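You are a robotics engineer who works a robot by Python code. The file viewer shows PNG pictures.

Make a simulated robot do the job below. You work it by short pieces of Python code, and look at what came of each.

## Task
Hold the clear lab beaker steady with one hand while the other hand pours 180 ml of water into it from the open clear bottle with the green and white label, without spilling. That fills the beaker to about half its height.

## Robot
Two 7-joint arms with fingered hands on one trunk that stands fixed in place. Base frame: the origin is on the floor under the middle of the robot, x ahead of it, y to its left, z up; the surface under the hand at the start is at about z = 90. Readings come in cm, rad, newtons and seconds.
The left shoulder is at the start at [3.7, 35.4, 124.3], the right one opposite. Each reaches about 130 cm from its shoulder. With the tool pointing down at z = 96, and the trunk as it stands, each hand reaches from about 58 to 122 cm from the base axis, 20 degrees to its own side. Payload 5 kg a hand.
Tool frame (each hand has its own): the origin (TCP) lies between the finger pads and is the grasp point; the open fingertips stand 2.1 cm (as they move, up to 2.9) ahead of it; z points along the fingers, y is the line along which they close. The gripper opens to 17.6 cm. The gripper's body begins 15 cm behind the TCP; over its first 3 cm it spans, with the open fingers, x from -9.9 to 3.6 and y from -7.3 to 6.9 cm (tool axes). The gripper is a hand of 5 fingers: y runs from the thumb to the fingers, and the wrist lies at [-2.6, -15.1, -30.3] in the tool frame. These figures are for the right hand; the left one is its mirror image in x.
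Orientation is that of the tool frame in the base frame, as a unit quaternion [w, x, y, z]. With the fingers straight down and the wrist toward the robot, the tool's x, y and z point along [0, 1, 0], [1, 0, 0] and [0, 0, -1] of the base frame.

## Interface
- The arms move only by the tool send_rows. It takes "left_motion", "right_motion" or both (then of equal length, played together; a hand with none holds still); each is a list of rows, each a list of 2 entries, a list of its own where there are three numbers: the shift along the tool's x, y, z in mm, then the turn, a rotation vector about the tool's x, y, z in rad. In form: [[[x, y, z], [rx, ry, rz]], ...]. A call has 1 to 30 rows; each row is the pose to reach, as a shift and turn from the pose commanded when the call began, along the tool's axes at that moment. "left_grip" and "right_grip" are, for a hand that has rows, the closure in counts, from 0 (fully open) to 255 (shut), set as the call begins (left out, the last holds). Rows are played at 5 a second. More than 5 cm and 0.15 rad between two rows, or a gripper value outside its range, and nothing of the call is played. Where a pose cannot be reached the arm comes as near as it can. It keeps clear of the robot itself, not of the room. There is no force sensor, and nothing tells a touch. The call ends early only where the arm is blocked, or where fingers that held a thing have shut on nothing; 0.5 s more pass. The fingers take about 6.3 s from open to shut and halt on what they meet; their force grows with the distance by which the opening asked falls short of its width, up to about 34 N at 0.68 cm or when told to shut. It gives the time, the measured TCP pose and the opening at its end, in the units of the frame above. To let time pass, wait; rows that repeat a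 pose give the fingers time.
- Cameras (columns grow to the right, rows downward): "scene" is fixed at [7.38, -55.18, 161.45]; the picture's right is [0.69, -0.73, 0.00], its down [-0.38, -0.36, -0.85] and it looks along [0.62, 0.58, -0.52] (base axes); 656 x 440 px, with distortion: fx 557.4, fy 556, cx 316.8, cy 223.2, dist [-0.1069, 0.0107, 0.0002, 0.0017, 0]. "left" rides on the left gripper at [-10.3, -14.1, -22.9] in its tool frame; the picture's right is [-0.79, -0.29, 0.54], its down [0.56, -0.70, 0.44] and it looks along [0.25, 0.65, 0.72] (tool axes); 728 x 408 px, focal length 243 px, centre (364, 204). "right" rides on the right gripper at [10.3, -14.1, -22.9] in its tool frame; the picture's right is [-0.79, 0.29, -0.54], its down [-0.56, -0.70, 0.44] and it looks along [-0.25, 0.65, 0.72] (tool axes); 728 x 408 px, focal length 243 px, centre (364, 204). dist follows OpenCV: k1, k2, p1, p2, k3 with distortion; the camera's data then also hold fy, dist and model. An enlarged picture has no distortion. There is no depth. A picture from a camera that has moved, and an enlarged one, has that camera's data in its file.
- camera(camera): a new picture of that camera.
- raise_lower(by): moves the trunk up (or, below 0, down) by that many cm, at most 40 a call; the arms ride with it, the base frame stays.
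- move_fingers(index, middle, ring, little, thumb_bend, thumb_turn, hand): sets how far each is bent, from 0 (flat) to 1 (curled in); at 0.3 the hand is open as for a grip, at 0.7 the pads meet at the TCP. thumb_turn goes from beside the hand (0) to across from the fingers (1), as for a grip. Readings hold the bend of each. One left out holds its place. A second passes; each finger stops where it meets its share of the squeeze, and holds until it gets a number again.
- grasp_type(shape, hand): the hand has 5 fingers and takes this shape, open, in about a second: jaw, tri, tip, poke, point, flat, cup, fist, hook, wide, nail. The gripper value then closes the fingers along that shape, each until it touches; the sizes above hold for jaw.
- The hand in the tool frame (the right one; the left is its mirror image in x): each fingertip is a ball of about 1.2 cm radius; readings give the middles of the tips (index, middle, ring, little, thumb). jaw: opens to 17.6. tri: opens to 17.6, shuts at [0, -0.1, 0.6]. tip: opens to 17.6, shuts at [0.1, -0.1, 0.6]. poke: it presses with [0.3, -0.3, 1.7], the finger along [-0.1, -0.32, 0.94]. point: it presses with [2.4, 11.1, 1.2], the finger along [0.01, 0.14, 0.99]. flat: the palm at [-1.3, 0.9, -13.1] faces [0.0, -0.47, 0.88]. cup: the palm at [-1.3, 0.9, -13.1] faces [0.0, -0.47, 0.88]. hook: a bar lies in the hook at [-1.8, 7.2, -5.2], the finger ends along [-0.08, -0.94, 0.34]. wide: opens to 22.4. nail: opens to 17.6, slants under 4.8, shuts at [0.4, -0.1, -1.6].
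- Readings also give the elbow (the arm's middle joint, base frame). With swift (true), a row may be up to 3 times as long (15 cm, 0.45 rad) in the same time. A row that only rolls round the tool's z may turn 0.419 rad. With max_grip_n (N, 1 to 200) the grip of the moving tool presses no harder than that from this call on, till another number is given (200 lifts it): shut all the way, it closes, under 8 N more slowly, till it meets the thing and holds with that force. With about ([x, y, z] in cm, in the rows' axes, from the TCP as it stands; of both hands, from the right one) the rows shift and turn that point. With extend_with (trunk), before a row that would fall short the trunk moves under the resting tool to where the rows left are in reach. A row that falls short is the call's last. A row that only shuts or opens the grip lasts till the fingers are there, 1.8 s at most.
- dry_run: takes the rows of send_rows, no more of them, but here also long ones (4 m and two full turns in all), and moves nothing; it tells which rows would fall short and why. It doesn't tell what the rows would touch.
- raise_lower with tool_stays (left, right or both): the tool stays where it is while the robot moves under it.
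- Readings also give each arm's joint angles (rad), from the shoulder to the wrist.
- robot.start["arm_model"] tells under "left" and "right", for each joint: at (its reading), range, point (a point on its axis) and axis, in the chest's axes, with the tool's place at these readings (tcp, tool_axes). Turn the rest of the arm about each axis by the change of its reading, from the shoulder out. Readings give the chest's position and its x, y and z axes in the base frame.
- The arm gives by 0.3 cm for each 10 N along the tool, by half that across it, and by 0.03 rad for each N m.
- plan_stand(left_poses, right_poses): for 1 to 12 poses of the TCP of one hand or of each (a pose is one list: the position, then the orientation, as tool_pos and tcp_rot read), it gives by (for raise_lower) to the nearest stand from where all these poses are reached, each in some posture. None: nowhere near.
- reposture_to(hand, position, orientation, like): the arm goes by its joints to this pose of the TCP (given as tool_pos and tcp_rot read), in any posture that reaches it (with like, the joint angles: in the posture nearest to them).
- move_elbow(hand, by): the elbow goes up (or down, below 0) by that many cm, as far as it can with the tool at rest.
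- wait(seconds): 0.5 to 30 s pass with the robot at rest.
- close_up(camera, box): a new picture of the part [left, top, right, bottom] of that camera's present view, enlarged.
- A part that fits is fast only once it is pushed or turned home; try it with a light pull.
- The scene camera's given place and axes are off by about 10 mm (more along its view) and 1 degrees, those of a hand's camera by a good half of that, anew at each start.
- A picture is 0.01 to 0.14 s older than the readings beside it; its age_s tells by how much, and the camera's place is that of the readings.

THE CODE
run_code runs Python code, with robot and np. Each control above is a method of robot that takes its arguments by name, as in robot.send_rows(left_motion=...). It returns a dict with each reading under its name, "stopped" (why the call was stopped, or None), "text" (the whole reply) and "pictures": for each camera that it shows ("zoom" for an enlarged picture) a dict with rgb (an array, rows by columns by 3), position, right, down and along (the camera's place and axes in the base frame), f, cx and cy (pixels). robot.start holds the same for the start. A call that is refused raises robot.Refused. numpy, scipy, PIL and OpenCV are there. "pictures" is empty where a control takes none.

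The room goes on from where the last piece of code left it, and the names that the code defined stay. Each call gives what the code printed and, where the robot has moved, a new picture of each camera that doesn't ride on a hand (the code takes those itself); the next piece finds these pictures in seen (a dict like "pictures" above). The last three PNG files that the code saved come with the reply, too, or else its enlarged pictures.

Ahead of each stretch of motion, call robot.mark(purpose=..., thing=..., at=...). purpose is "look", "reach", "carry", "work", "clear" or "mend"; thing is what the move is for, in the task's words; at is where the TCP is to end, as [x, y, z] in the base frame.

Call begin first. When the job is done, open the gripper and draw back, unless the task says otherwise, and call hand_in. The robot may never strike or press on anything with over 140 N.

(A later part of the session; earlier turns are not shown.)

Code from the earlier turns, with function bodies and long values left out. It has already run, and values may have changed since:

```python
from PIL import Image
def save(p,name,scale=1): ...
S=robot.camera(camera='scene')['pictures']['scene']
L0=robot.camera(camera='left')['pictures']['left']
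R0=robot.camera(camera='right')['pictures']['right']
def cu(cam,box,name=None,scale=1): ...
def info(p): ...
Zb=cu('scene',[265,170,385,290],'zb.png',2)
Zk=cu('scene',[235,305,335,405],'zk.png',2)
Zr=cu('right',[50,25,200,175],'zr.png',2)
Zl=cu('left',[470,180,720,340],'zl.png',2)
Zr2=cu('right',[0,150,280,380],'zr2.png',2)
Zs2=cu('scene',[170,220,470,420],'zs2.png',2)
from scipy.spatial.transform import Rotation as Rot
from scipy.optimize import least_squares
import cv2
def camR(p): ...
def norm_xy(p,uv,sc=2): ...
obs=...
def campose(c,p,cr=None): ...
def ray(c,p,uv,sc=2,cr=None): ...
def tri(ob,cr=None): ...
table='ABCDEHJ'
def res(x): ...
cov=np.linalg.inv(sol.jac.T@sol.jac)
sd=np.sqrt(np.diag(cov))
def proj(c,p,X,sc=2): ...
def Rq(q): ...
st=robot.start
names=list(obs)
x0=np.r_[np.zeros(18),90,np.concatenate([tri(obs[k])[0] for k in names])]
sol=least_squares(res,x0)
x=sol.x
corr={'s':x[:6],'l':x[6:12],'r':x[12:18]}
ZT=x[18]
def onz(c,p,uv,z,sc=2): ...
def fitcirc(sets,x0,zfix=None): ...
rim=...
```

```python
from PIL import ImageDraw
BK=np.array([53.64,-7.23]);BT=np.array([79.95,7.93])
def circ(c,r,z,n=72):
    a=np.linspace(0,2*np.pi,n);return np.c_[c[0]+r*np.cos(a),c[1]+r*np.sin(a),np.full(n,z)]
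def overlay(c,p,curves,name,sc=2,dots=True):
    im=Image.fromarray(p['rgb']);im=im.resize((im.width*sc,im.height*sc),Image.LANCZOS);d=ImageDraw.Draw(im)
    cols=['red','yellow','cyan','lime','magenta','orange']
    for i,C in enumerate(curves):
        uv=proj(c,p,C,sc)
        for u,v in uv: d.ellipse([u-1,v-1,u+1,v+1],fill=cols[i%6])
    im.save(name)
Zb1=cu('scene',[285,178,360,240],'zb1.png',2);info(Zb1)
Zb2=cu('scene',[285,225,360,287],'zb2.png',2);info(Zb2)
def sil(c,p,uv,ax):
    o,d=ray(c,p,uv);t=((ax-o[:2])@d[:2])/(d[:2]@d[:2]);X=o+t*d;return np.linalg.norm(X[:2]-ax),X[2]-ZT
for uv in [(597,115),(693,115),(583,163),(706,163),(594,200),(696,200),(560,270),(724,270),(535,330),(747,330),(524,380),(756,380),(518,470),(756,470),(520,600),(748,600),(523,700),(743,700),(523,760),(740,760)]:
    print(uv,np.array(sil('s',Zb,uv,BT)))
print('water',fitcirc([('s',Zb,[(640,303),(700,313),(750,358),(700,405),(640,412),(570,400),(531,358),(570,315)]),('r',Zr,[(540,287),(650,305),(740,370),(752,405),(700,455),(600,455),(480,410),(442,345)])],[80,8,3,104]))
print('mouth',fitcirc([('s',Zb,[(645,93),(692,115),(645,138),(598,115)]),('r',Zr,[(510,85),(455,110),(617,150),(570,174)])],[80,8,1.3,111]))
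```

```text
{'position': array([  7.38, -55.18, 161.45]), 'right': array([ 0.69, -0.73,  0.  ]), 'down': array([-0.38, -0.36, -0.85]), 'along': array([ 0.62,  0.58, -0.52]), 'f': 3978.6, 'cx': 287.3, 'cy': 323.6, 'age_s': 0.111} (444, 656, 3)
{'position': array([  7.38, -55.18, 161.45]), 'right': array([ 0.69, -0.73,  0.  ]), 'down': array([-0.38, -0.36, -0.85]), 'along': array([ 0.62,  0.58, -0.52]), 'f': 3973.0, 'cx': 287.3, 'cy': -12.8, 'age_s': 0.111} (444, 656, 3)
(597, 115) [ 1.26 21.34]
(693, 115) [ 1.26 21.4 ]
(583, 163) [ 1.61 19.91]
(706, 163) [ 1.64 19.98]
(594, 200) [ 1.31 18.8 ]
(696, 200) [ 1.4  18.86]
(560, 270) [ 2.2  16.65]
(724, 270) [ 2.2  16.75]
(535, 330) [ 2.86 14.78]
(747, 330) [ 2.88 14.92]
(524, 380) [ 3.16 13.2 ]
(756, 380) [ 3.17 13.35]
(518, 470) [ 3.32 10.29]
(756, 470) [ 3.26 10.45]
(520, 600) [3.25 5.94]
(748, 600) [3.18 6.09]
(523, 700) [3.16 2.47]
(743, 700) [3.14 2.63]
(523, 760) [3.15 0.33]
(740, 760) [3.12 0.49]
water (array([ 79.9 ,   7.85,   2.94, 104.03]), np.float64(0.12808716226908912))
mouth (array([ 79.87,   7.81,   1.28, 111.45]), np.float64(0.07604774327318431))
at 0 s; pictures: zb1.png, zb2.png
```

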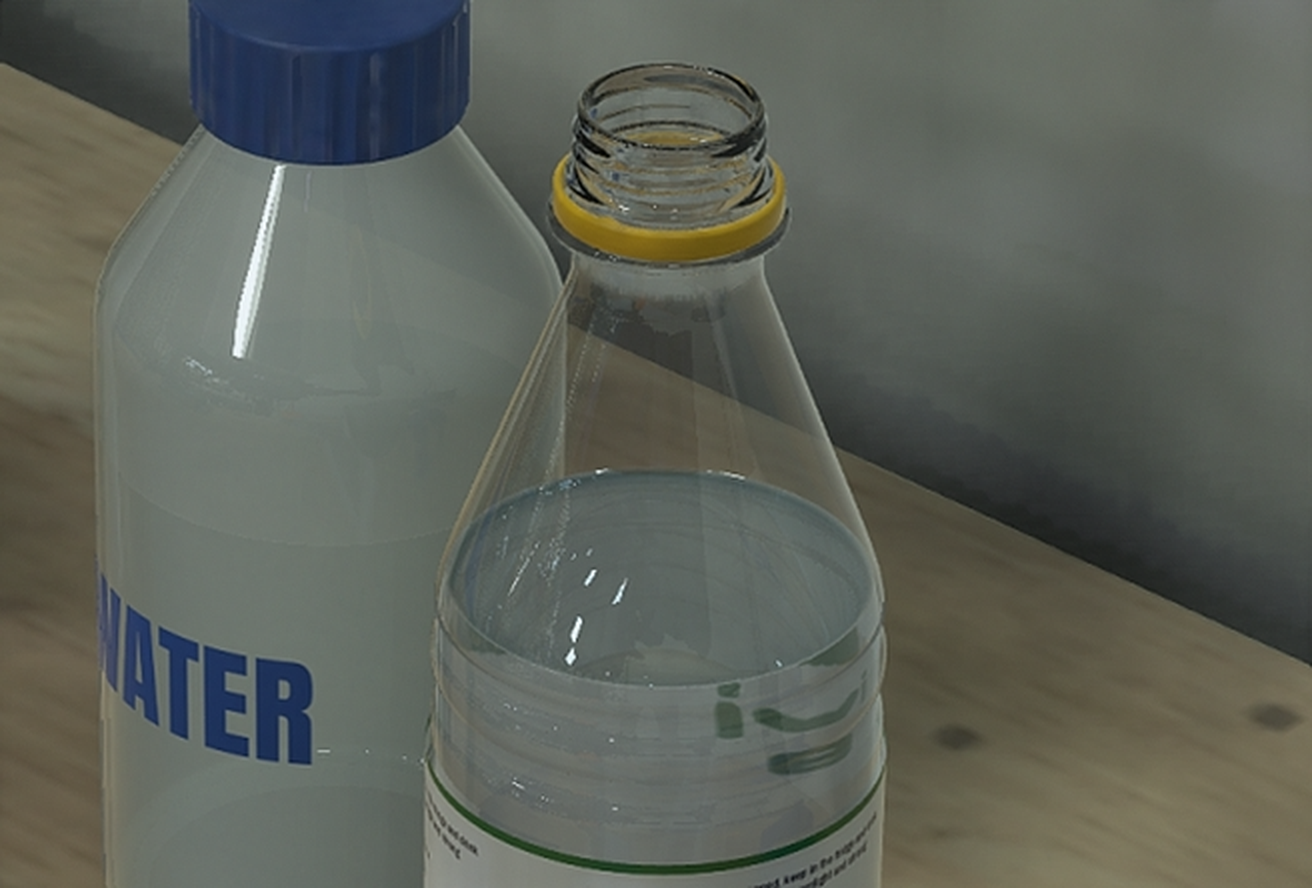

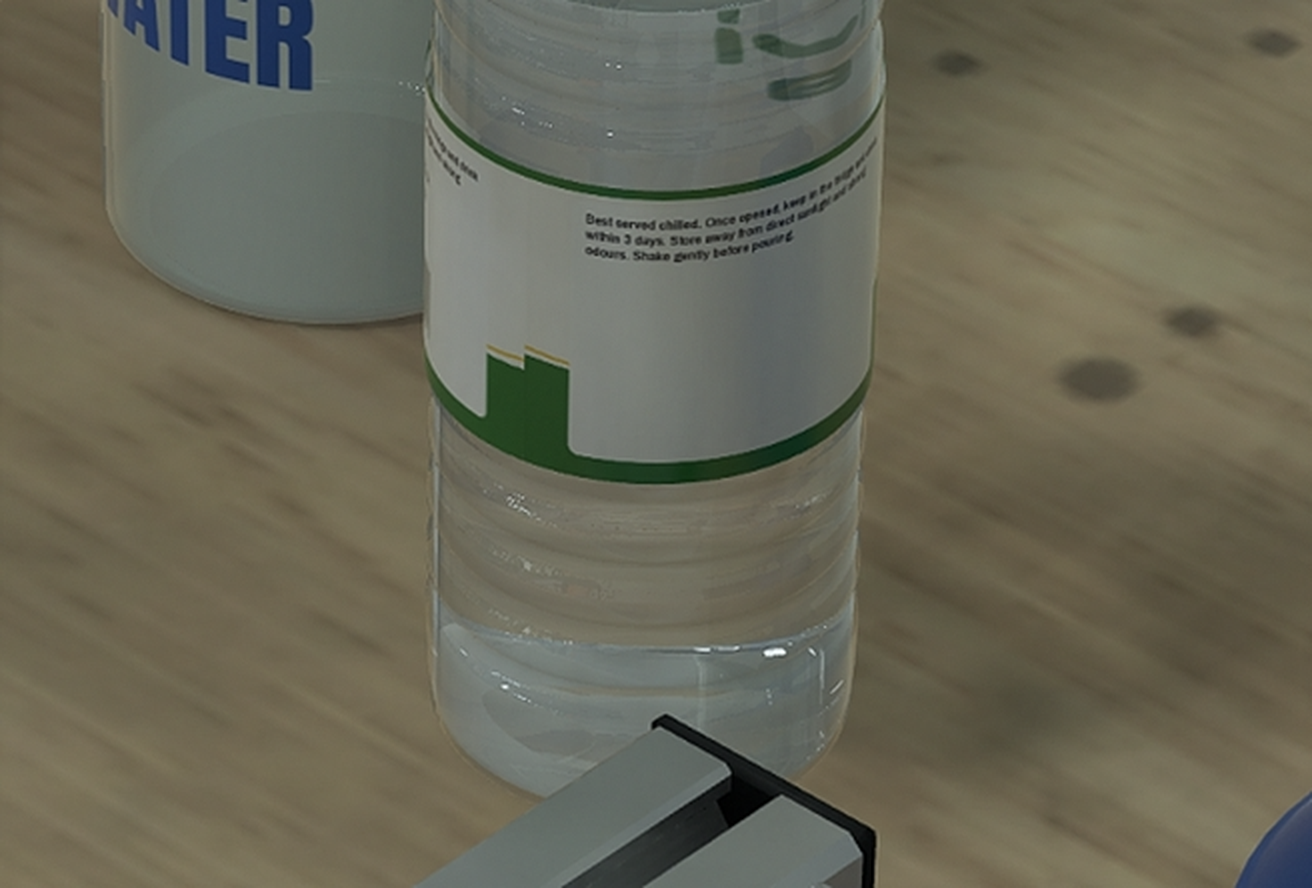

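```python
Zh=cu('scene',[200,0,370,115],None);info(Zh)
def toolpts(h,P,st=st): return np.atleast_2d(P)@Rq(st[h+'_tcp_rot']).T+np.array(st[h+'_tool_pos'])
grid=[toolpts('left',[[-1,y,z] for y in np.arange(-12,14,1.0)]) for z in (0,-5,-10,-15,-20)]+[toolpts('left',[[-1,y,z] for z in np.arange(-22,3,0.5)]) for y in (-10,-5,0,5,10)]
overlay('s',Zh,grid,'zh.png')
Zh2=cu('scene',[340,20,656,310],None)
grid=[toolpts('right',[[0,y,z] for y in np.arange(-16,14,1.0)]) for z in (0,-5,-10,-15,-20,-25,-30)]+[toolpts('right',[[0,y,z] for z in np.arange(-32,3,0.5)]) for y in (-15,-10,-5,0,5,10)]
overlay('s',Zh2,grid,'zh2.png')
for n,uv in [('orange bottom near corner',(130,497)),('orange bottom far',(405,300))]:
    print(n,onz('s',Zk,uv,94))
for z in (97,97.5,98):
    print(z,onz('s',Zk,(115,386),z),onz('s',Zk,(400,170),z),onz('s',Zs2,(165,500),z),onz('s',Zs2,(310,417),z))
print(onz('s',Zs2,(146,757),90),[onz('s',Zs2,(139,680),z) for z in (93.5,94,94.5)])
```

```text
{'position': array([  7.38, -55.18, 161.45]), 'right': array([ 0.69, -0.73,  0.  ]), 'down': array([-0.38, -0.36, -0.85]), 'along': array([ 0.62,  0.58, -0.52]), 'f': 2058.5, 'cx': 449.5, 'cy': 846.0, 'age_s': 0.111} (444, 656, 3)
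orange bottom near corner [46.92  0.05 94.  ]
orange bottom far [54.07  0.19 94.  ]
97 [46.8  -0.02 97.  ] [54.42  0.51 97.  ] [47.05  4.6  97.  ] [54.07  4.17 97.  ]
97.5 [46.5  -0.44 97.5 ] [54.06  0.08 97.5 ] [46.75  4.13 97.5 ] [53.71  3.71 97.5 ]
98 [46.2  -0.87 98.  ] [53.7  -0.35 98.  ] [46.45  3.67 98.  ] [53.35  3.25 98.  ]
[42.05  0.4  90.  ] [array([42.47,  0.82, 93.5 ]), array([42.22,  0.4 , 94.  ]), array([41.96, -0.01, 94.5 ])]
at 0 s; pictures: zh.png, zh2.png
```

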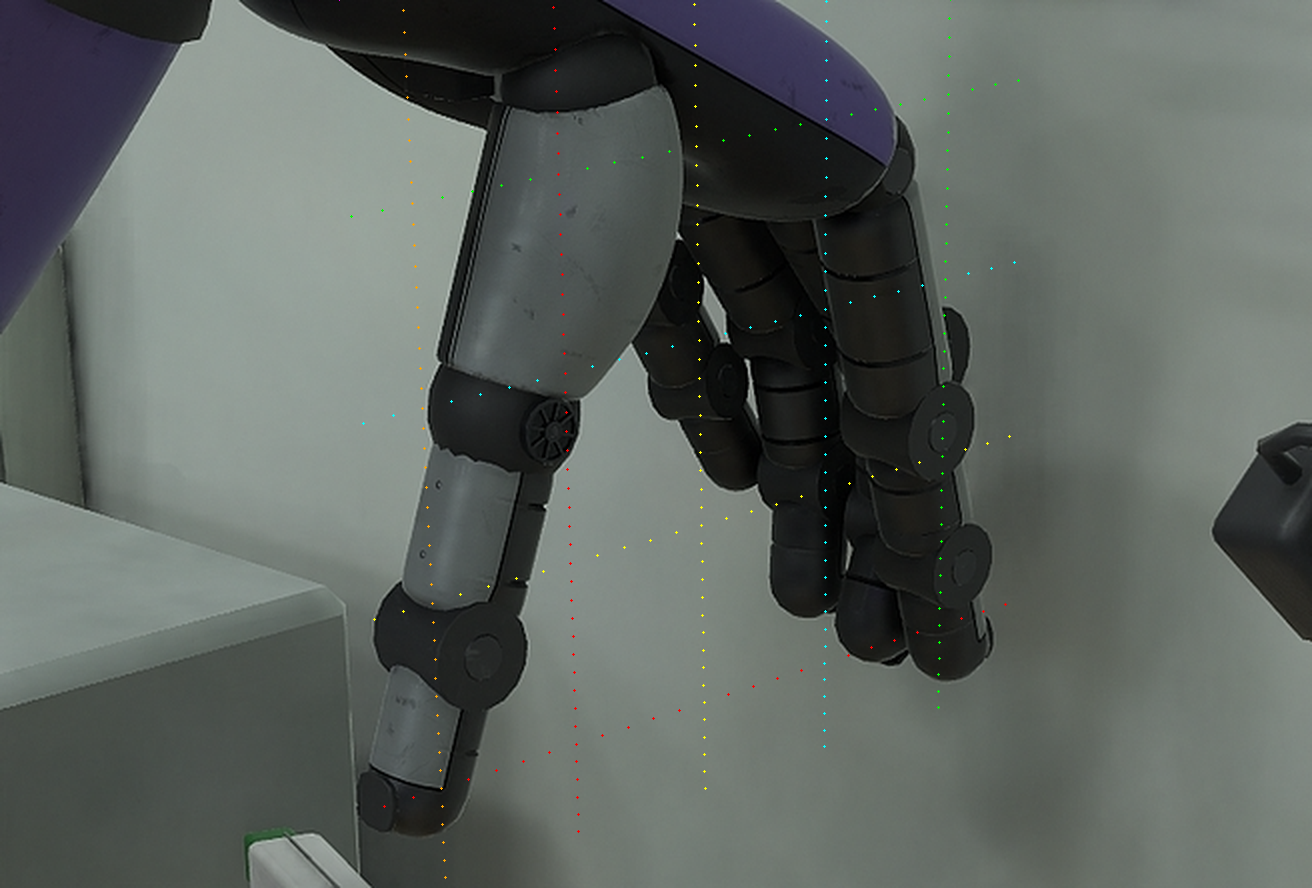

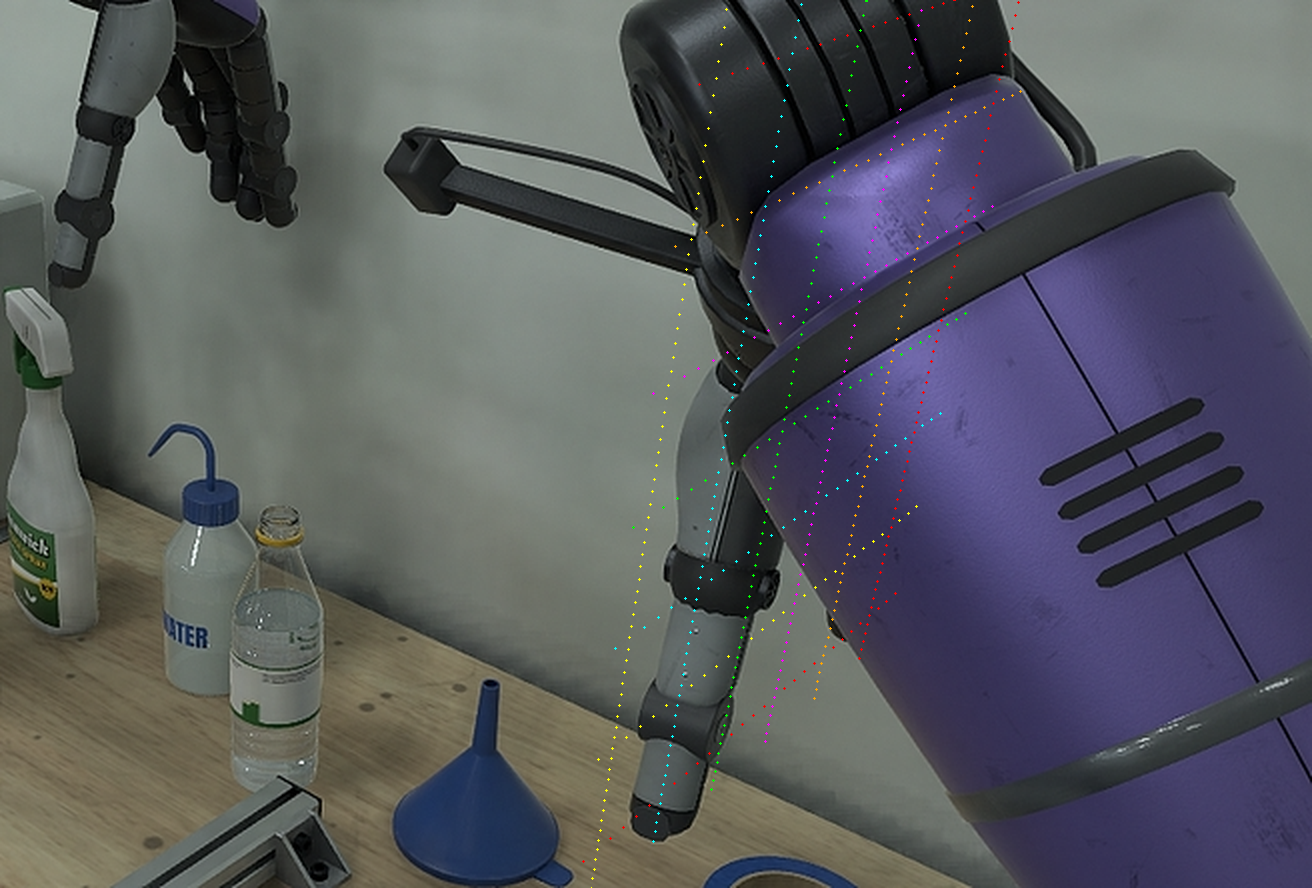

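```python
AM=st['arm_model']
BT=np.array([79.92,7.88])
cur=dict(st)
def chest(s=None):
    s=cur if s is None else s
    C=np.array(s['chest axes']).T;u,_,vt=np.linalg.svd(C);return np.array(s['chest position']),u@vt
def fk(h,q,dz=0):
    m=AM[h];R=np.eye(3);t=np.zeros(3);pts=[]
    for i in range(7):
        p=np.array(m['point'][i]);a=np.array(m['axis'][i]);a=a/np.linalg.norm(a)
        pts.append(R@p+t)
        Ri=Rot.from_rotvec(a*(q[i]-m['at'][i])).as_matrix()
        t=R@(p-Ri@p)+t;R=R@Ri
    c,C=chest();c=c+[0,0,dz]
    T=np.array(m['tool_axes']).T;u,_,vt=np.linalg.svd(T);T=u@vt
    return c+C@(R@np.array(m['tcp'])+t),C@R@T,np.array(pts)@C.T+c
for h in('left','right'):
    p,R,pts=fk(h,st[h+'_joint angles']);print(p,st[h+'_tool_pos'],pts[3],st[h+'_elbow'],pts[5],R.T@(pts[5]-p))
def ik(h,p,R,q0,w=0.05,elz=None,dz=0):
    rg=np.array(AM[h]['range']);q0=np.clip(q0,rg[:,0]+1e-3,rg[:,1]-1e-3)
    def r(q):
        pp,RR,pts=fk(h,q,dz)
        o=np.r_[pp-p,30*Rot.from_matrix(RR@R.T).as_rotvec(),w*(q-q0)]
        if elz is not None:o=np.r_[o,0.05*(pts[3][2]-elz)]
        return o
    s=least_squares(r,q0,bounds=(rg[:,0],rg[:,1]));return s.x,np.linalg.norm(s.fun[:6])
def side(h,az,pitch):
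    az,pitch=np.radians([az,pitch]);z=np.array([np.cos(az)*np.cos(pitch),np.sin(az)*np.cos(pitch),-np.sin(pitch)])
    y=np.array([-np.sin(az),np.cos(az),0])*(1 if h=='left' else -1)
    return np.c_[np.cross(y,z),y,z]
def quat(R):
    q=Rot.from_matrix(R).as_quat();return [float(q[3]),float(q[0]),float(q[1]),float(q[2])]
def show(h,p,R,q0,**k):
    q,e=ik(h,p,R,q0,**k);_,_,pts=fk(h,q,k.get('dz',0));print('  q',q,'err %.2f'%e,'elb',pts[3],'wr',pts[5]);return q
qL=np.array(st['left_joint angles']);qR=np.array(st['right_joint angles'])
for az in(-20,-30,-40):
    print('L grasp',az);qg=show('left',np.r_[BT,99.8],side('left',az,18),qL,elz=118)
for az in(90,105,120,135):
  for pt in (30,40):
    print('R grasp',az,pt);show('right',np.r_[BK,97],side('right',az,pt),qR,elz=118)
def rows_to(h,poses,base=None):
    p0,R0_=base if base is not None else cmd[h]
    return [[list(map(float,R0_.T@(p-p0)*10)),list(map(float,Rot.from_matrix(R0_.T@R).as_rotvec()))] for p,R in poses]
cmd={h:(np.array(st[h+'_tool_pos']),Rq(st[h+'_tcp_rot'])) for h in('left','right')}
d=robot.dry_run(left_motion=rows_to('left',[(np.r_[BT,99.8],side('left',-30,18))]),right_motion=rows_to('right',[(np.r_[BK,97],side('right',115,35))]))
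print(d)
```

```text
[ 86.87  26.21 125.58] [88.66, 26.27, 124.42] [ 52.04  46.72 117.73] [51.96, 46.72, 117.75] [ 71.39  28.74 155.66] [  2.62 -15.08 -30.27]
[ 67.89 -31.61 121.1 ] [69.62, -31.51, 120.08] [ 42.58 -66.77 119.92] [42.3, -66.57, 119.91] [ 52.42 -34.16 151.17] [ -2.63 -15.07 -30.27]
L grasp -20
  q [ 1.24  0.37 -1.56  2.05 -0.14 -1.98  3.  ] err 0.05 elb [ 47.86  50.04 105.8 ] wr [ 46.96   3.84 106.72]
L grasp -30
  q [ 1.28  0.49 -1.6   2.13 -0.12 -1.78  3.  ] err 0.05 elb [ 46.44  55.83 108.13] wr [ 46.76   9.63 106.71]
L grasp -40
  q [ 1.33  0.62 -1.64  2.17 -0.11 -1.53  3.  ] err 0.04 elb [ 44.38  61.28 110.85] wr [ 47.57  15.36 106.71]
R grasp 90 30
  q [ 1.4   1.13 -1.74  2.49  0.16 -0.59  2.43] err 0.00 elb [ 27.68 -78.96 117.85] wr [ 38.57 -34.75 109.86]
R grasp 90 40
  q [ 1.41  1.07 -1.62  2.51  0.47 -0.78  2.14] err 0.37 elb [ 30.26 -77.45 117.9 ] wr [ 39.08 -32.21 114.39]
R grasp 105 30
  q [ 1.38  1.13 -1.65  2.33  0.92 -0.28  1.62] err 0.00 elb [ 27.34 -79.15 117.87] wr [ 46.21 -37.72 109.86]
R grasp 105 40
  q [ 1.39  1.1  -1.55  2.37  0.95 -0.53  1.57] err 0.00 elb [ 29.03 -78.2  117.91] wr [ 45.52 -35.16 114.45]
R grasp 120 30
  q [ 1.41  1.06 -1.63  2.14  2.12 -0.37  0.38] err 0.00 elb [ 30.43 -77.34 117.86] wr [ 54.35 -38.6  109.86]
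R grasp 120 40
  q [ 1.4   1.05 -1.53  2.2   1.67 -0.5   0.76] err 0.00 elb [ 31.15 -76.88 117.92] wr [ 53.03 -36.31 114.44]
R grasp 135 30
  q [ 1.44  0.95 -1.63  1.94  2.48 -0.65 -0.05] err 0.00 elb [ 35.24 -73.85 117.85] wr [ 62.45 -37.35 109.86]
R grasp 135 40
  q [ 1.43  0.95 -1.53  2.01  2.14 -0.68  0.21] err 0.00 elb [ 35.15 -73.93 117.89] wr [ 60.57 -35.48 114.44]
{'stopped': None, 'text': 'every row is in reach\nleft fingertips at the last pose, as now bent (base frame): [[85.5, 16.0, 100.6], [84.8, 16.4, 97.8], [83.5, 17.3, 95.2], [80.0, 19.0, 93.6], [75.0, -1.1, 99.7]]\nright fingertips at the last pose, as now bent (base frame): [[62.1, -2.1, 97.6], [62.8, -3.6, 95.1], [63.8, -5.6, 93.1], [65.3, -9.5, 92.8], [44.2, -11.4, 96.8]]', 'every row is in reach': '', 'left fingertips at the last pose, as now bent (base frame)': [[85.5, 16.0, 100.6], [84.8, 16.4, 97.8], [83.5, 17.3, 95.2], [80.0, 19.0, 93.6], [75.0, -1.1, 99.7]], 'right fingertips at the last pose, as now bent (base frame)': [[62.1, -2.1, 97.6], [62.8, -3.6, 95.1], [63.8, -5.6, 93.1], [65.3, -9.5, 92.8], [44.2, -11.4, 96.8]], 'pictures': {}}
at 0 s; pictures: scene
```

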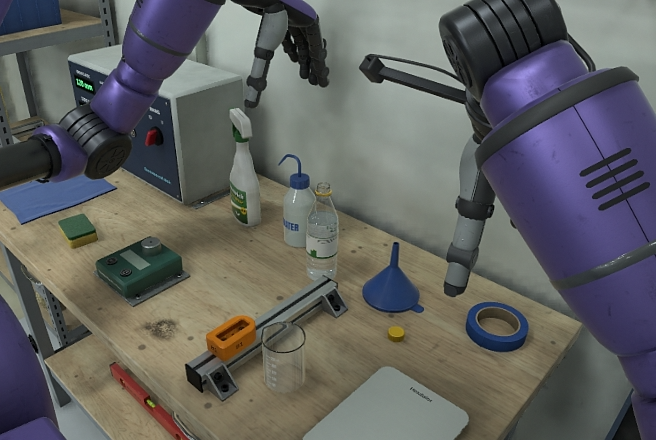

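```python
_fk=fk
TOFF={}
for h in('left','right'):
    p,R,pts=_fk(h,st[h+'_joint angles']);TOFF[h]=(R.T@(np.array(st[h+'_tool_pos'])-p),R.T@Rq(st[h+'_tcp_rot']))
    print(TOFF[h][0],Rot.from_matrix(TOFF[h][1]).as_rotvec()*1000)
def fk(h,q,dz=0):
    p,R,pts=_fk(h,q,dz);return p+R@TOFF[h][0],R@TOFF[h][1],pts
def Rz(d):return Rot.from_euler('z',d,degrees=True).as_matrix()
def Rx(d):return Rot.from_euler('x',d,degrees=True).as_matrix()
def Ry(d):return Rot.from_euler('y',d,degrees=True).as_matrix()
HB=21.4
# bottle frame: z axis up, x = horizontal approach direction of the hand, y = finger side
def bottleR(phi,alpha,psi): return Rz(phi+90)@Rx(alpha)@Rz(-psi)
def tool_from_bottle(mouth,RB,pitch,hg=10,f=0.4):
    return mouth+RB@np.array([-f,0,hg-HB]),RB@side('left',0,pitch)
for pitch in(25,30):
  for az in(-25,-35):
    print('grasp',pitch,az)
    for elz in(105,112,120): qg=show('left',*tool_from_bottle(np.r_[BT,90+HB],Rz(az),pitch),qL,elz=elz)
for phi in(215,235,255):
  for psi in(30,45,60):
    p,R=tool_from_bottle(np.r_[BK,103],bottleR(phi,86,psi),25)
    print(phi,psi,p,'cam',p+R@[-10.3,-14.1,-22.9])
    for elz in(105,120):show('left',p,R,qg,elz=elz)
```

```text
[0.06 1.78 1.18] [11.42  0.07  1.69]
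[0.1  1.72 1.04] [14.58  1.19  3.4 ]
grasp 25 -25
  q [ 1.21  0.38 -1.45  2.12 -0.06 -1.98  2.84] err 0.00 elb [ 47.27  50.67 104.93] wr [ 45.64   4.87 110.92]
  q [ 1.36  0.39 -1.6   2.12  0.08 -1.98  3.  ] err 0.00 elb [ 49.48  50.93 111.27] wr [ 45.64   4.87 110.92]
  q [ 1.37  0.39 -1.61  2.12  0.08 -1.98  3.  ] err 0.04 elb [ 49.5   50.93 111.34] wr [ 45.65   4.87 110.95]
grasp 25 -35
  q [ 1.18  0.51 -1.42  2.2  -0.05 -1.76  2.76] err 0.00 elb [ 44.65  56.69 104.93] wr [ 45.63  10.87 110.92]
  q [ 1.36  0.52 -1.61  2.2   0.05 -1.76  2.93] err 0.00 elb [ 47.11  57.05 111.92] wr [ 45.63  10.87 110.92]
  q [ 1.44  0.52 -1.68  2.2   0.1  -1.76  3.  ] err 0.03 elb [ 47.94  56.87 114.89] wr [ 45.64  10.87 110.94]
grasp 30 -25
  q [ 1.21  0.37 -1.4   2.11  0.01 -2.01  2.75] err 0.03 elb [ 47.57  49.89 105.02] wr [ 46.61   4.45 113.43]
  q [ 1.38  0.38 -1.56  2.11  0.17 -1.99  2.94] err 0.00 elb [ 49.81  50.5  111.92] wr [ 46.6    4.42 113.44]
  q [ 1.44  0.38 -1.62  2.11  0.23 -1.98  3.  ] err 0.03 elb [ 50.47  50.47 114.65] wr [ 46.61   4.42 113.46]
grasp 30 -35
  q [ 1.19  0.49 -1.36  2.19  0.04 -1.8   2.67] err 0.00 elb [ 45.17  55.67 104.94] wr [ 46.5   10.26 113.44]
  q [ 1.36  0.51 -1.54  2.19  0.15 -1.79  2.84] err 0.00 elb [ 47.41  56.44 111.92] wr [ 46.5   10.26 113.44]
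  q [ 1.53  0.5  -1.72  2.19  0.25 -1.76  3.  ] err 0.01 elb [ 48.98  56.08 118.97] wr [ 46.51  10.26 113.44]
215 30 [ 62.77  -0.42 102.4 ] cam [34.81  5.96 99.73]
  q [ 1.12  0.77 -1.67  2.44 -0.75 -1.1   1.5 ] err 0.00 elb [ 37.07  67.33 105.06] wr [ 34.3   21.24 102.95]
  q [ 1.58  0.64 -2.15  2.44 -0.75 -1.37  1.8 ] err 0.00 elb [ 45.42  62.73 120.02] wr [ 34.3   21.24 102.95]
215 45 [ 62.81  -0.46 102.49] cam [ 35.     6.39 105.44]
  q [ 1.11  0.74 -1.42  2.51 -0.2  -1.11  1.08] err 0.00 elb [ 38.05  66.29 105.07] wr [ 35.48  20.64 111.84]
  q [ 1.56  0.71 -1.87  2.51 -0.27 -1.19  1.46] err 0.00 elb [ 43.53  65.41 120.04] wr [ 35.48  20.64 111.84]
215 60 [ 62.86  -0.53 102.55] cam [ 36.03   5.6  111.01]
  q [ 1.14  0.62 -1.2   2.48  0.29 -1.3   0.75] err 0.00 elb [ 41.69  61.7  105.07] wr [ 37.92  18.16 120.12]
  q [ 1.54  0.68 -1.59  2.48  0.26 -1.2   1.09] err 0.00 elb [ 44.64  63.89 120.04] wr [ 37.92  18.16 120.12]
235 30 [ 59.89   2.3  102.4 ] cam [31.44 -1.28 99.73]
  q [ 1.23  0.46 -1.89  2.49 -0.77 -1.83  1.38] err 0.00 elb [ 45.77  54.5  105.05] wr [ 25.73  12.91 102.96]
  q [ 1.5   0.35 -2.12  2.49 -0.62 -2.01  1.61] err 0.05 elb [ 50.9   49.66 115.55] wr [ 25.76  12.96 102.98]
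235 45 [ 59.94   2.26 102.49] cam [ 31.46  -0.81 105.44]
  q [ 1.22  0.42 -1.65  2.51 -0.37 -1.84  1.18] err 1.80 elb [ 46.67  52.48 105.12] wr [ 27.67  10.75 110.97]
  q [ 1.58  0.35 -1.93  2.51 -0.18 -1.94  1.55] err 1.80 elb [ 51.65  49.2  120.08] wr [ 27.67  10.75 110.97]
235 60 [ 60.01   2.22 102.55] cam [ 32.7   -1.2  111.01]
  q [ 1.21  0.39 -1.34  2.51  0.07 -1.88  0.97] err 0.67 elb [ 47.27  50.84 105.09] wr [ 30.63  10.5  120.3 ]
  q [ 1.55  0.41 -1.62  2.51  0.25 -1.83  1.32] err 0.67 elb [ 50.71  52.13 120.05] wr [ 30.63  10.5  120.3 ]
255 30 [ 56.25   3.86 102.4 ] cam [30.74 -9.23 99.73]
  q [ 0.82  0.22 -1.63  2.37 -1.13 -2.01  0.91] err 0.06 elb [37.33 42.59 87.93] wr [ 20.55   2.21 102.94]
  q [ 0.82  0.22 -1.63  2.38 -1.13 -2.01  0.91] err 0.12 elb [37.4  42.66 88.01] wr [ 20.58   2.27 102.92]
255 45 [ 56.32   3.85 102.49] cam [ 30.6   -8.78 105.44]
  q [ 2.28 -0.31 -2.19  2.45  0.92 -2.01  2.66] err 0.10 elb [ 42.23  17.08 150.6 ] wr [ 21.86   2.42 111.79]
  q [ 2.29 -0.31 -2.19  2.45  0.92 -2.01  2.66] err 0.07 elb [ 42.21  17.07 150.63] wr [ 21.84   2.43 111.81]
255 60 [ 56.4    3.83 102.55] cam [ 31.9   -8.73 111.01]
  q [ 2.06  0.04 -1.93  2.45  0.82 -2.01  2.12] err 0.20 elb [ 49.98  33.78 143.44] wr [ 25.45   2.23 120.22]
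  q [ 2.06  0.03 -1.93  2.45  0.83 -2.01  2.12] err 0.12 elb [ 49.91  33.59 143.6 ] wr [ 25.38   2.18 120.18]
at 0 s; pictures: none, as the robot has not moved
```

```python
from scipy.spatial.transform import Slerp
def hand_spheres(h,op):
    k=np.clip((17.6-op)/17.6,0,1);out=[]
    def chain(P,rs,n=4):
        for a,b,ra,rb in zip(P[:-1],P[1:],rs[:-1],rs[1:]):
            for t in np.linspace(0,1,n): out.append(np.r_[np.array(a)*(1-t)+np.array(b)*t,ra*(1-t)+rb*t])
    bump=0.8*4*k*(1-k)
    for xt,xm,dz in[(1.05,1.6,0),(-1.9,-1.6,0),(-4.8,-4.8,-0.7),(-7.5,-7.9,-3.3)]:
        chain([[xm,6,-13+dz*0.3],[xt,9.3-4*k,-5.6+dz*.7],[xt,10-7*k,-1.9+dz+bump*.8],[xt,10-8.8*k,0.65+dz+bump]],[2.0,1.8,1.6,1.2])
    chain([[0,-2.5,-17],[0,-7+4*k,-9],[0,-9.3+6.7*k,-3.3+bump*.8],[0,-10.2+8.8*k,0.45+bump]],[3.4,2.5,2.0,1.3])
    for x in(-6.8,-2.6,0.8): chain([[x,4,-14.8],[x*0.8-0.5,-5,-21]],[3.2,3.6])
    chain([[-2.6,-6,-22],[-2.6,-12,-27],[-2.6,-16.5,-31]],[4.5,4.5,7.5])
    chain([[0,-9,-25],[10.6,-14.8,-23.7]],[1.5,2.6],6)
    o=np.array(out)
    if h=='left':o[:,0]*=-1
    return o
def sd_box(P,lo,hi):
    d=np.maximum(np.array(lo)-P,P-np.array(hi));return np.linalg.norm(np.maximum(d,0),axis=1)+np.minimum(d.max(1),0)
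def sd_cyl(P,c,r,z1,z0=90):
    d=np.c_[np.linalg.norm(P[:,:2]-c,axis=1)-r,np.maximum(z0-P[:,2],P[:,2]-z1)];return np.linalg.norm(np.maximum(d,0),axis=1)+np.minimum(d.max(1),0)
OB={'table':lambda P:sd_box(P,[34,-41,85],[103,120,90]),'wall':lambda P:103-P[:,0],
'rail':lambda P:sd_box(P,[42,0.3,90],[76,4.5,94]),'brk':lambda P:np.minimum(sd_box(P,[43.3,-3.4,90],[46.8,0.3,93.5]),sd_box(P,[71.2,-3.7,90],[74.8,0.3,93.5])),
'orange':lambda P:sd_box(P,[46.7,-0.1,94],[55.5,4.7,97.4]),'scale':lambda P:sd_box(P,[42,-35.5,90],[66.5,-19,92]),
'wash':lambda P:np.minimum(np.minimum(sd_cyl(P,[86.44,20.6],3.5,103),sd_cyl(P,[86.44,20.6],2.1,106.6)),sd_box(P,[86,20,106],[87,27.5,110.5])),
'spray':lambda P:sd_box(P,[82,33,90],[90,44,117]),'funnel':lambda P:np.minimum(np.minimum(sd_cyl(P,[84.4,-7],5.8,93),sd_cyl(P,[84.4,-7],3.6,97)),sd_cyl(P,[84.4,-7],1,102.6)),
'green':lambda P:sd_box(P,[46,28,90],[60.5,44,96.5]),'sponge':lambda P:sd_box(P,[47,54,90],[56,67,94]),'box':lambda P:sd_box(P,[75,51,90],[100,100,120]),
'beaker':lambda P:sd_cyl(P,BK,3.45,99.7),'bottle':lambda P:np.minimum(np.minimum(sd_cyl(P,BT,3.25,104.5),sd_cyl(P,BT,2.5,107.5)),sd_cyl(P,BT,1.7,111.5))}
def world_sph(h,p,R,op):
    s=hand_spheres(h,op);return np.c_[s[:,:3]@R.T+p,s[:,3]]
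def arm_sph(h,q):
    _,_,pts=fk(h,q);return np.array([np.r_[pts[3]*(1-t)+pts[5]*t,8] for t in np.linspace(0,0.85,8)])
def clear(Sp,skip=()):
    return {k:float((f(Sp[:,:3])-Sp[:,3]).min()) for k,f in OB.items() if k not in skip}
def brief(c,lim=4): return {k:round(v,1) for k,v in sorted(c.items(),key=lambda a:a[1]) if v<lim}
def ease(n,a=0.3):
    t=np.linspace(0,1,400);v=np.minimum(1,np.minimum(t,1-t)/a);v=v*v*(3-2*v);s=np.cumsum(v);s=(s-s[0])/(s[-1]-s[0]);return np.interp(np.arange(1,n+1)/n,t,s)
def bez(P,s):
    P=[np.array(p,float) for p in P]
    while len(P)>1:P=[a*(1-s)+b*s for a,b in zip(P[:-1],P[1:])]
    return P[0]
def slerp(Ra,Rb,s): return Ra@Rot.from_rotvec(Rot.from_matrix(Ra.T@Rb).as_rotvec()*s).as_matrix()
def path(P,Ra,Rb,n,a=0.3): return [(bez(P,s),slerp(Ra,Rb,s)) for s in ease(n,a)]
AZL,PL=-31,25;AZR,PR=102,35
gL=tool_from_bottle(np.r_[BT,90+HB],Rz(AZL),PL,hg=10,f=0.4)
gR=(np.r_[BK,97.3]-0.6*Rz(AZR)[:,0],side('right',AZR,PR))
preL=gL[0]-8*Rz(AZL)[:,0]+[0,0,8];preR=gR[0]-8*Rz(AZR)[:,0]+[0,0,6]
print(gL[0],preL,gR[0],preR)
pl=path([cmd['left'][0],[77,18,122],preL],cmd['left'][1],gL[1],24,.25);pr=path([cmd['right'][0],[60,-25,112],preR],cmd['right'][1],gR[1],24,.25)
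pl2=path([preL,gL[0]],gL[1],gL[1],9);pr2=path([preR,gR[0]],gR[1],gR[1],9)
for h,pp,q in(('left',pl+pl2,qL),('right',pr+pr2,qR)):
    print(h,np.linalg.norm(Rot.from_matrix(cmd[h][1].T@pp[-1][1]).as_rotvec()))
    for i,(p,R) in enumerate(pp):
        q,e=ik(h,p,R,q)
        if i%2==0: print(i,p,q,'%.1f'%e,fk(h,q)[2][3],brief(clear(world_sph(h,p,R,max(11,17.6-i*0.56)))),brief(clear(arm_sph(h,q))))
print(robot.dry_run(left_motion=rows_to('left',pl+pl2[2::3]),right_motion=rows_to('right',pr+pr2[2::3]))['text'])
```

```text
[ 79.58   8.09 100.  ] [ 72.72  12.21 108.  ] [53.76 -7.82 97.3 ] [ 55.43 -15.64 103.3 ]
left 1.4926174519315625
0 [ 88.62  26.24 124.41] [ 1.47  0.32 -0.54  1.52  0.64 -2.01  0.55] 0.0 [ 51.59  49.11 119.14] {'wall': 2.8} {}
2 [ 87.92  25.74 124.25] [ 1.45  0.33 -0.54  1.56  0.65 -2.01  0.61] 0.0 [ 51.33  49.69 118.35] {'wall': 3.9} {}
4 [ 86.1   24.42 123.72] [ 1.4   0.35 -0.53  1.69  0.65 -2.01  0.76] 0.0 [ 50.61  50.89 116.11] {} {}
6 [ 83.81  22.69 122.76] [ 1.33  0.37 -0.51  1.84  0.63 -2.01  0.96] 0.0 [ 49.59  51.86 112.88] {} {}
8 [ 81.68  21.01 121.5 ] [ 1.25  0.38 -0.51  1.98  0.57 -2.01  1.15] 0.0 [ 48.44  52.24 109.43] {} {}
10 [ 79.73  19.38 119.96] [ 1.17  0.38 -0.51  2.11  0.48 -2.01  1.33] 0.0 [ 47.13  52.08 105.82] {'spray': 3.0} {'sponge': 4.0}
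12 [ 77.96  17.82 118.13] [ 1.08  0.36 -0.54  2.22  0.36 -2.01  1.49] 0.0 [ 45.58  51.29 101.96] {'spray': 3.3} {'sponge': 0.5, 'green': 1.1, 'table': 4.0}
14 [ 76.37  16.32 116.01] [ 0.99  0.34 -0.59  2.31  0.2  -2.    1.64] 0.0 [43.65 50.05 97.94] {} {'sponge': -1.5, 'green': -1.3, 'table': -0.1}
16 [ 74.97  14.88 113.61] [ 0.9   0.31 -0.66  2.37  0.01 -1.99  1.79] 0.0 [41.25 48.67 93.98] {} {'table': -4.0, 'green': -3.0, 'sponge': -0.2}
18 [ 73.76  13.52 110.96] [ 0.81  0.29 -0.76  2.4  -0.19 -1.96  1.94] 0.0 [38.43 47.2  90.25] {} {'table': -7.8, 'green': -0.7, 'sponge': 2.9}
20 [ 72.99  12.56 108.84] [ 0.74  0.27 -0.83  2.4  -0.34 -1.93  2.06] 0.0 [36.1  46.06 87.68] {} {'table': -10.1, 'green': 1.2}
22 [ 72.73  12.22 108.04] [ 0.72  0.26 -0.86  2.39 -0.4  -1.92  2.1 ] 0.0 [35.22 45.63 86.8 ] {} {'table': -9.2, 'green': 1.7}
24 [ 72.85  12.13 107.85] [ 0.72  0.26 -0.86  2.39 -0.4  -1.92  2.11] 0.0 [35.12 45.62 86.71] {} {'table': -9.1, 'green': 1.7}
26 [ 74.53  11.12 105.89] [ 0.7   0.26 -0.88  2.34 -0.41 -1.86  2.14] 0.0 [34.5  45.63 86.21] {'bottle': 4.0} {'table': -8.5, 'green': 1.4}
28 [ 76.7    9.81 103.35] [ 0.68  0.26 -0.89  2.27 -0.43 -1.79  2.18] 0.0 [33.91 45.46 85.69] {'bottle': 2.6, 'wash': 2.9} {'table': -8.8, 'green': 0.4}
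30 [ 78.84   8.53 100.87] [ 0.67  0.25 -0.91  2.2  -0.44 -1.73  2.21] 0.0 [33.53 45.1  85.31] {'wash': 1.9, 'bottle': 2.2, 'table': 3.7} {'table': -8.9, 'green': -0.8}
32 [ 79.58   8.09 100.  ] [ 0.67  0.25 -0.91  2.17 -0.44 -1.71  2.23] 0.0 [33.44 44.93 85.2 ] {'wash': 1.7, 'bottle': 2.0, 'table': 2.8} {'table': -8.9, 'green': -1.2}
right 0.9825648210969664
0 [ 69.59 -31.49 120.06] [ 1.47  0.74 -0.71  2.07  1.12 -2.01  0.97] 0.0 [ 42.23 -67.27 120.49] {} {}
2 [ 69.01 -31.09 119.56] [ 1.45  0.75 -0.69  2.08  1.14 -1.99  0.98] 0.0 [ 41.79 -67.7  119.76] {} {}
4 [ 67.49 -29.99 118.23] [ 1.38  0.78 -0.64  2.13  1.18 -1.94  1.02] 0.0 [ 40.47 -68.86 117.74] {} {}
6 [ 65.57 -28.45 116.43] [ 1.29  0.81 -0.57  2.19  1.23 -1.86  1.07] 0.0 [ 38.4  -70.37 114.95] {} {}
8 [ 63.74 -26.83 114.6 ] [ 1.18  0.85 -0.5   2.24  1.27 -1.77  1.11] 0.0 [ 35.93 -71.8  112.05] {} {}
10 [ 62.04 -25.13 112.75] [ 1.06  0.88 -0.43  2.29  1.3  -1.66  1.13] 0.0 [ 33.09 -73.06 109.1 ] {} {}
12 [ 60.47 -23.37 110.88] [ 0.92  0.91 -0.36  2.33  1.32 -1.55  1.14] 0.0 [ 29.96 -74.03 106.1 ] {} {}
14 [ 59.02 -21.54 109.  ] [ 0.78  0.92 -0.29  2.36  1.33 -1.43  1.14] 0.0 [ 26.64 -74.56 103.01] {} {}
16 [ 57.69 -19.63 107.11] [ 0.63  0.91 -0.23  2.39  1.33 -1.31  1.11] 0.0 [ 23.26 -74.51  99.81] {} {}
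18 [ 56.51 -17.68 105.22] [ 0.48  0.89 -0.18  2.4   1.34 -1.2   1.07] 0.0 [ 19.94 -73.82  96.52] {} {}
20 [ 55.71 -16.21 103.83] [ 0.39  0.86 -0.16  2.4   1.34 -1.13  1.03] 0.0 [ 17.54 -72.91  94.1 ] {} {}
22 [ 55.44 -15.67 103.32] [ 0.35  0.85 -0.15  2.39  1.34 -1.1   1.02] 0.0 [ 16.69 -72.51  93.24] {} {}
24 [ 55.4  -15.5  103.19] [ 0.35  0.84 -0.15  2.4   1.34 -1.1   1.02] 0.0 [ 16.67 -72.41  93.11] {} {}
26 [ 54.99 -13.58 101.72] [ 0.35  0.81 -0.2   2.41  1.27 -1.1   1.04] 0.0 [ 16.82 -71.24  91.85] {'scale': 3.6, 'beaker': 4.0} {}
28 [ 54.46 -11.09  99.81] [ 0.34  0.77 -0.26  2.42  1.19 -1.09  1.06] 0.0 [ 16.96 -69.56  90.14] {'beaker': 2.4, 'scale': 2.9, 'table': 3.6} {}
30 [53.94 -8.66 97.95] [ 0.33  0.73 -0.31  2.43  1.1  -1.09  1.07] 0.0 [ 16.98 -67.76  88.44] {'table': 1.7, 'beaker': 2.1, 'scale': 2.6} {}
32 [53.76 -7.82 97.3 ] [ 0.33  0.71 -0.33  2.43  1.07 -1.09  1.08] 0.0 [ 16.95 -67.1   87.85] {'table': 1.0, 'beaker': 1.8, 'scale': 2.5} {}
every row is in reach
left fingertips at the last pose, as now bent (base frame): [[85.4, 16.0, 100.7], [84.4, 16.7, 98.0], [82.9, 17.7, 95.6], [79.2, 19.5, 94.5], [74.5, -0.9, 99.8]]
right fingertips at the last pose, as now bent (base frame): [[63.2, -4.8, 97.9], [63.5, -6.4, 95.4], [64.1, -8.5, 93.4], [64.7, -12.7, 93.1], [43.7, -9.8, 97.1]]
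at 0 s; pictures: scene
```

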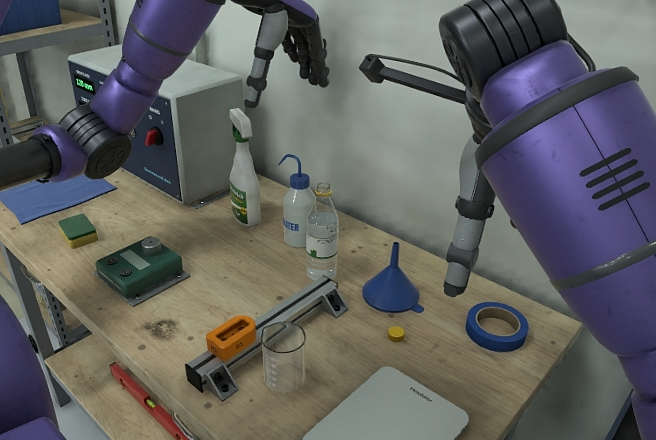

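```python
Zc=cu('right',[260,190,620,408],'zc.png',2)
Zc2=cu('scene',[500,310,656,440],'zc2.png',2)
qpreL,_=ik('left',preL,gL[1],np.array([1.4,.5,-1.6,2.3,0,-1.8,2.8]),elz=116);print(qpreL,_)
for s in np.linspace(0,1,11):
    q=qL*(1-s)+qpreL*s;p,R,pts=fk('left',q);print('%.1f'%s,p,pts[3],brief(clear(world_sph('left',p,R,17.6))),brief(clear(arm_sph('left',q))))
```

```text
[ 1.46  0.54 -1.55  2.39  0.19 -2.01  2.96] 0.01857384049451805
0.0 [ 88.66  26.27 124.42] [ 52.04  46.72 117.73] {'wall': 2.7} {}
0.1 [ 88.46  24.52 124.28] [ 51.79  47.73 117.72] {'wall': 3.1} {}
0.2 [ 88.17  22.64 123.75] [ 51.5   48.76 117.67] {'wall': 3.9} {}
0.3 [ 87.68  20.71 122.85] [ 51.19  49.81 117.6 ] {} {}
0.4 [ 86.9   18.79 121.58] [ 50.83  50.89 117.5 ] {} {}
0.5 [ 85.74  16.96 119.97] [ 50.44  51.99 117.37] {'bottle': 3.8} {}
0.6 [ 84.12  15.3  118.03] [ 50.    53.11 117.23] {'bottle': 1.8} {}
0.7 [ 82.01  13.9  115.79] [ 49.51  54.26 117.08] {'bottle': 1.3, 'wash': 3.6} {}
0.8 [ 79.39  12.87 113.32] [ 48.98  55.44 116.92] {'wash': 2.2, 'bottle': 3.7} {}
0.9 [ 76.28  12.28 110.69] [ 48.4   56.64 116.75] {'wash': 2.9} {}
1.0 [ 72.73  12.21 108.  ] [ 47.77  57.86 116.58] {} {}
at 0 s; pictures: zc.png, zc2.png
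```

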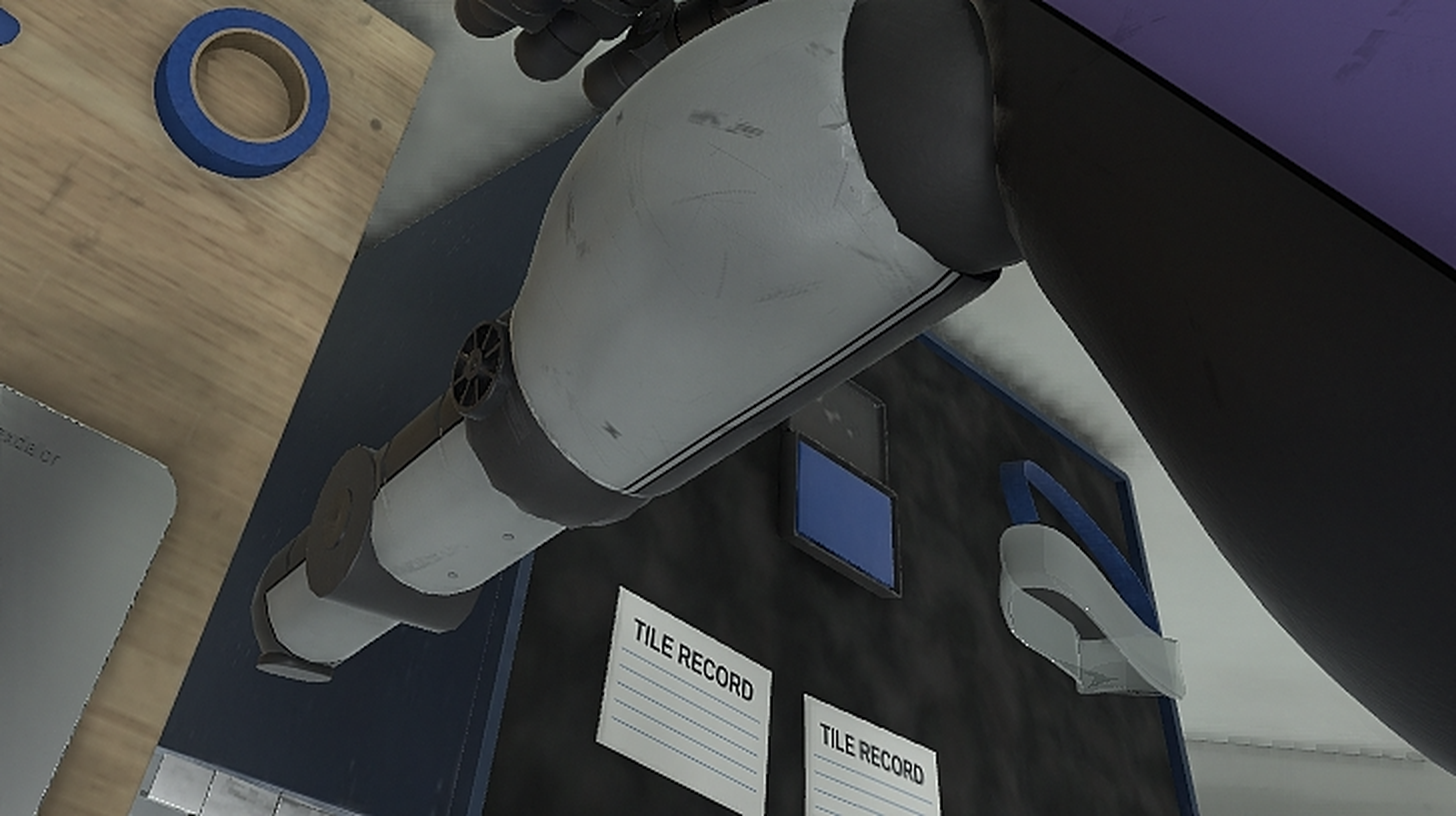

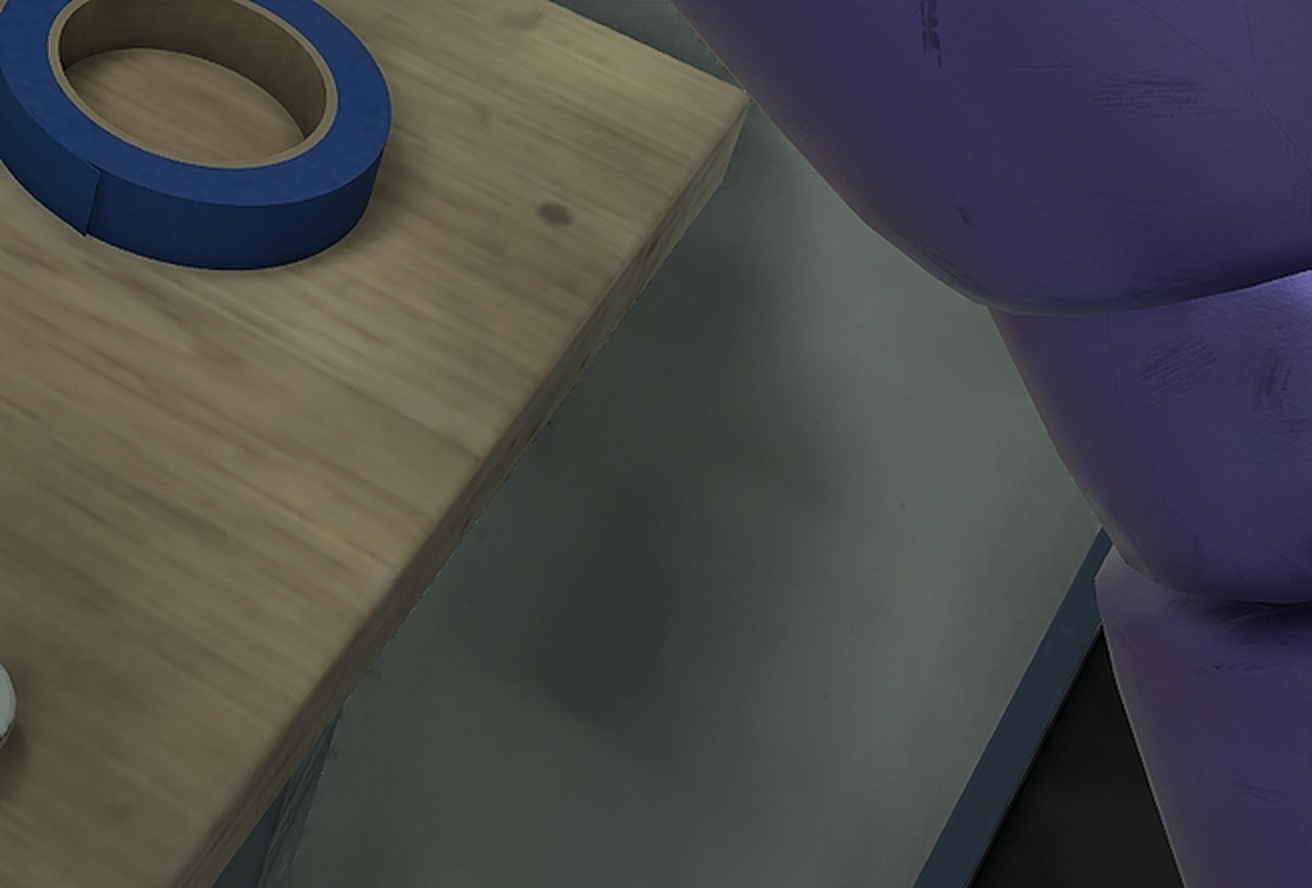

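```python
for z in(85,90,95): print(z,onz('s',Zc2,(915,886),z),onz('r',Zc,(470,815),z),onz('r',Zc,(525,555),z))
print(onz('r',Zc,(160,750),0),onz('r',Zc,(400,815),70))
Zk1=cu('scene',[250,318,320,394],'zk1.png',2);info(Zk1)
```

```text
85 [ 81.81 -52.94  85.  ] [ 58.67 -61.76  85.  ] [ 73.18 -61.81  85.  ]
90 [ 76.98 -53.08  90.  ] [ 58.42 -58.27  90.  ] [ 71.67 -58.32  90.  ]
95 [ 72.15 -53.22  95.  ] [ 58.16 -54.78  95.  ] [ 70.16 -54.82  95.  ]
[ 56.84 -72.42   0.  ] [ 57.88 -66.32  70.  ]
{'position': array([  7.38, -55.18, 161.45]), 'right': array([ 0.69, -0.73,  0.  ]), 'down': array([-0.38, -0.36, -0.85]), 'along': array([ 0.62,  0.58, -0.52]), 'f': 3171.1, 'cx': 511.4, 'cy': -542.5, 'age_s': 0.111} (444, 656, 3)
at 0 s; pictures: zk1.png
```

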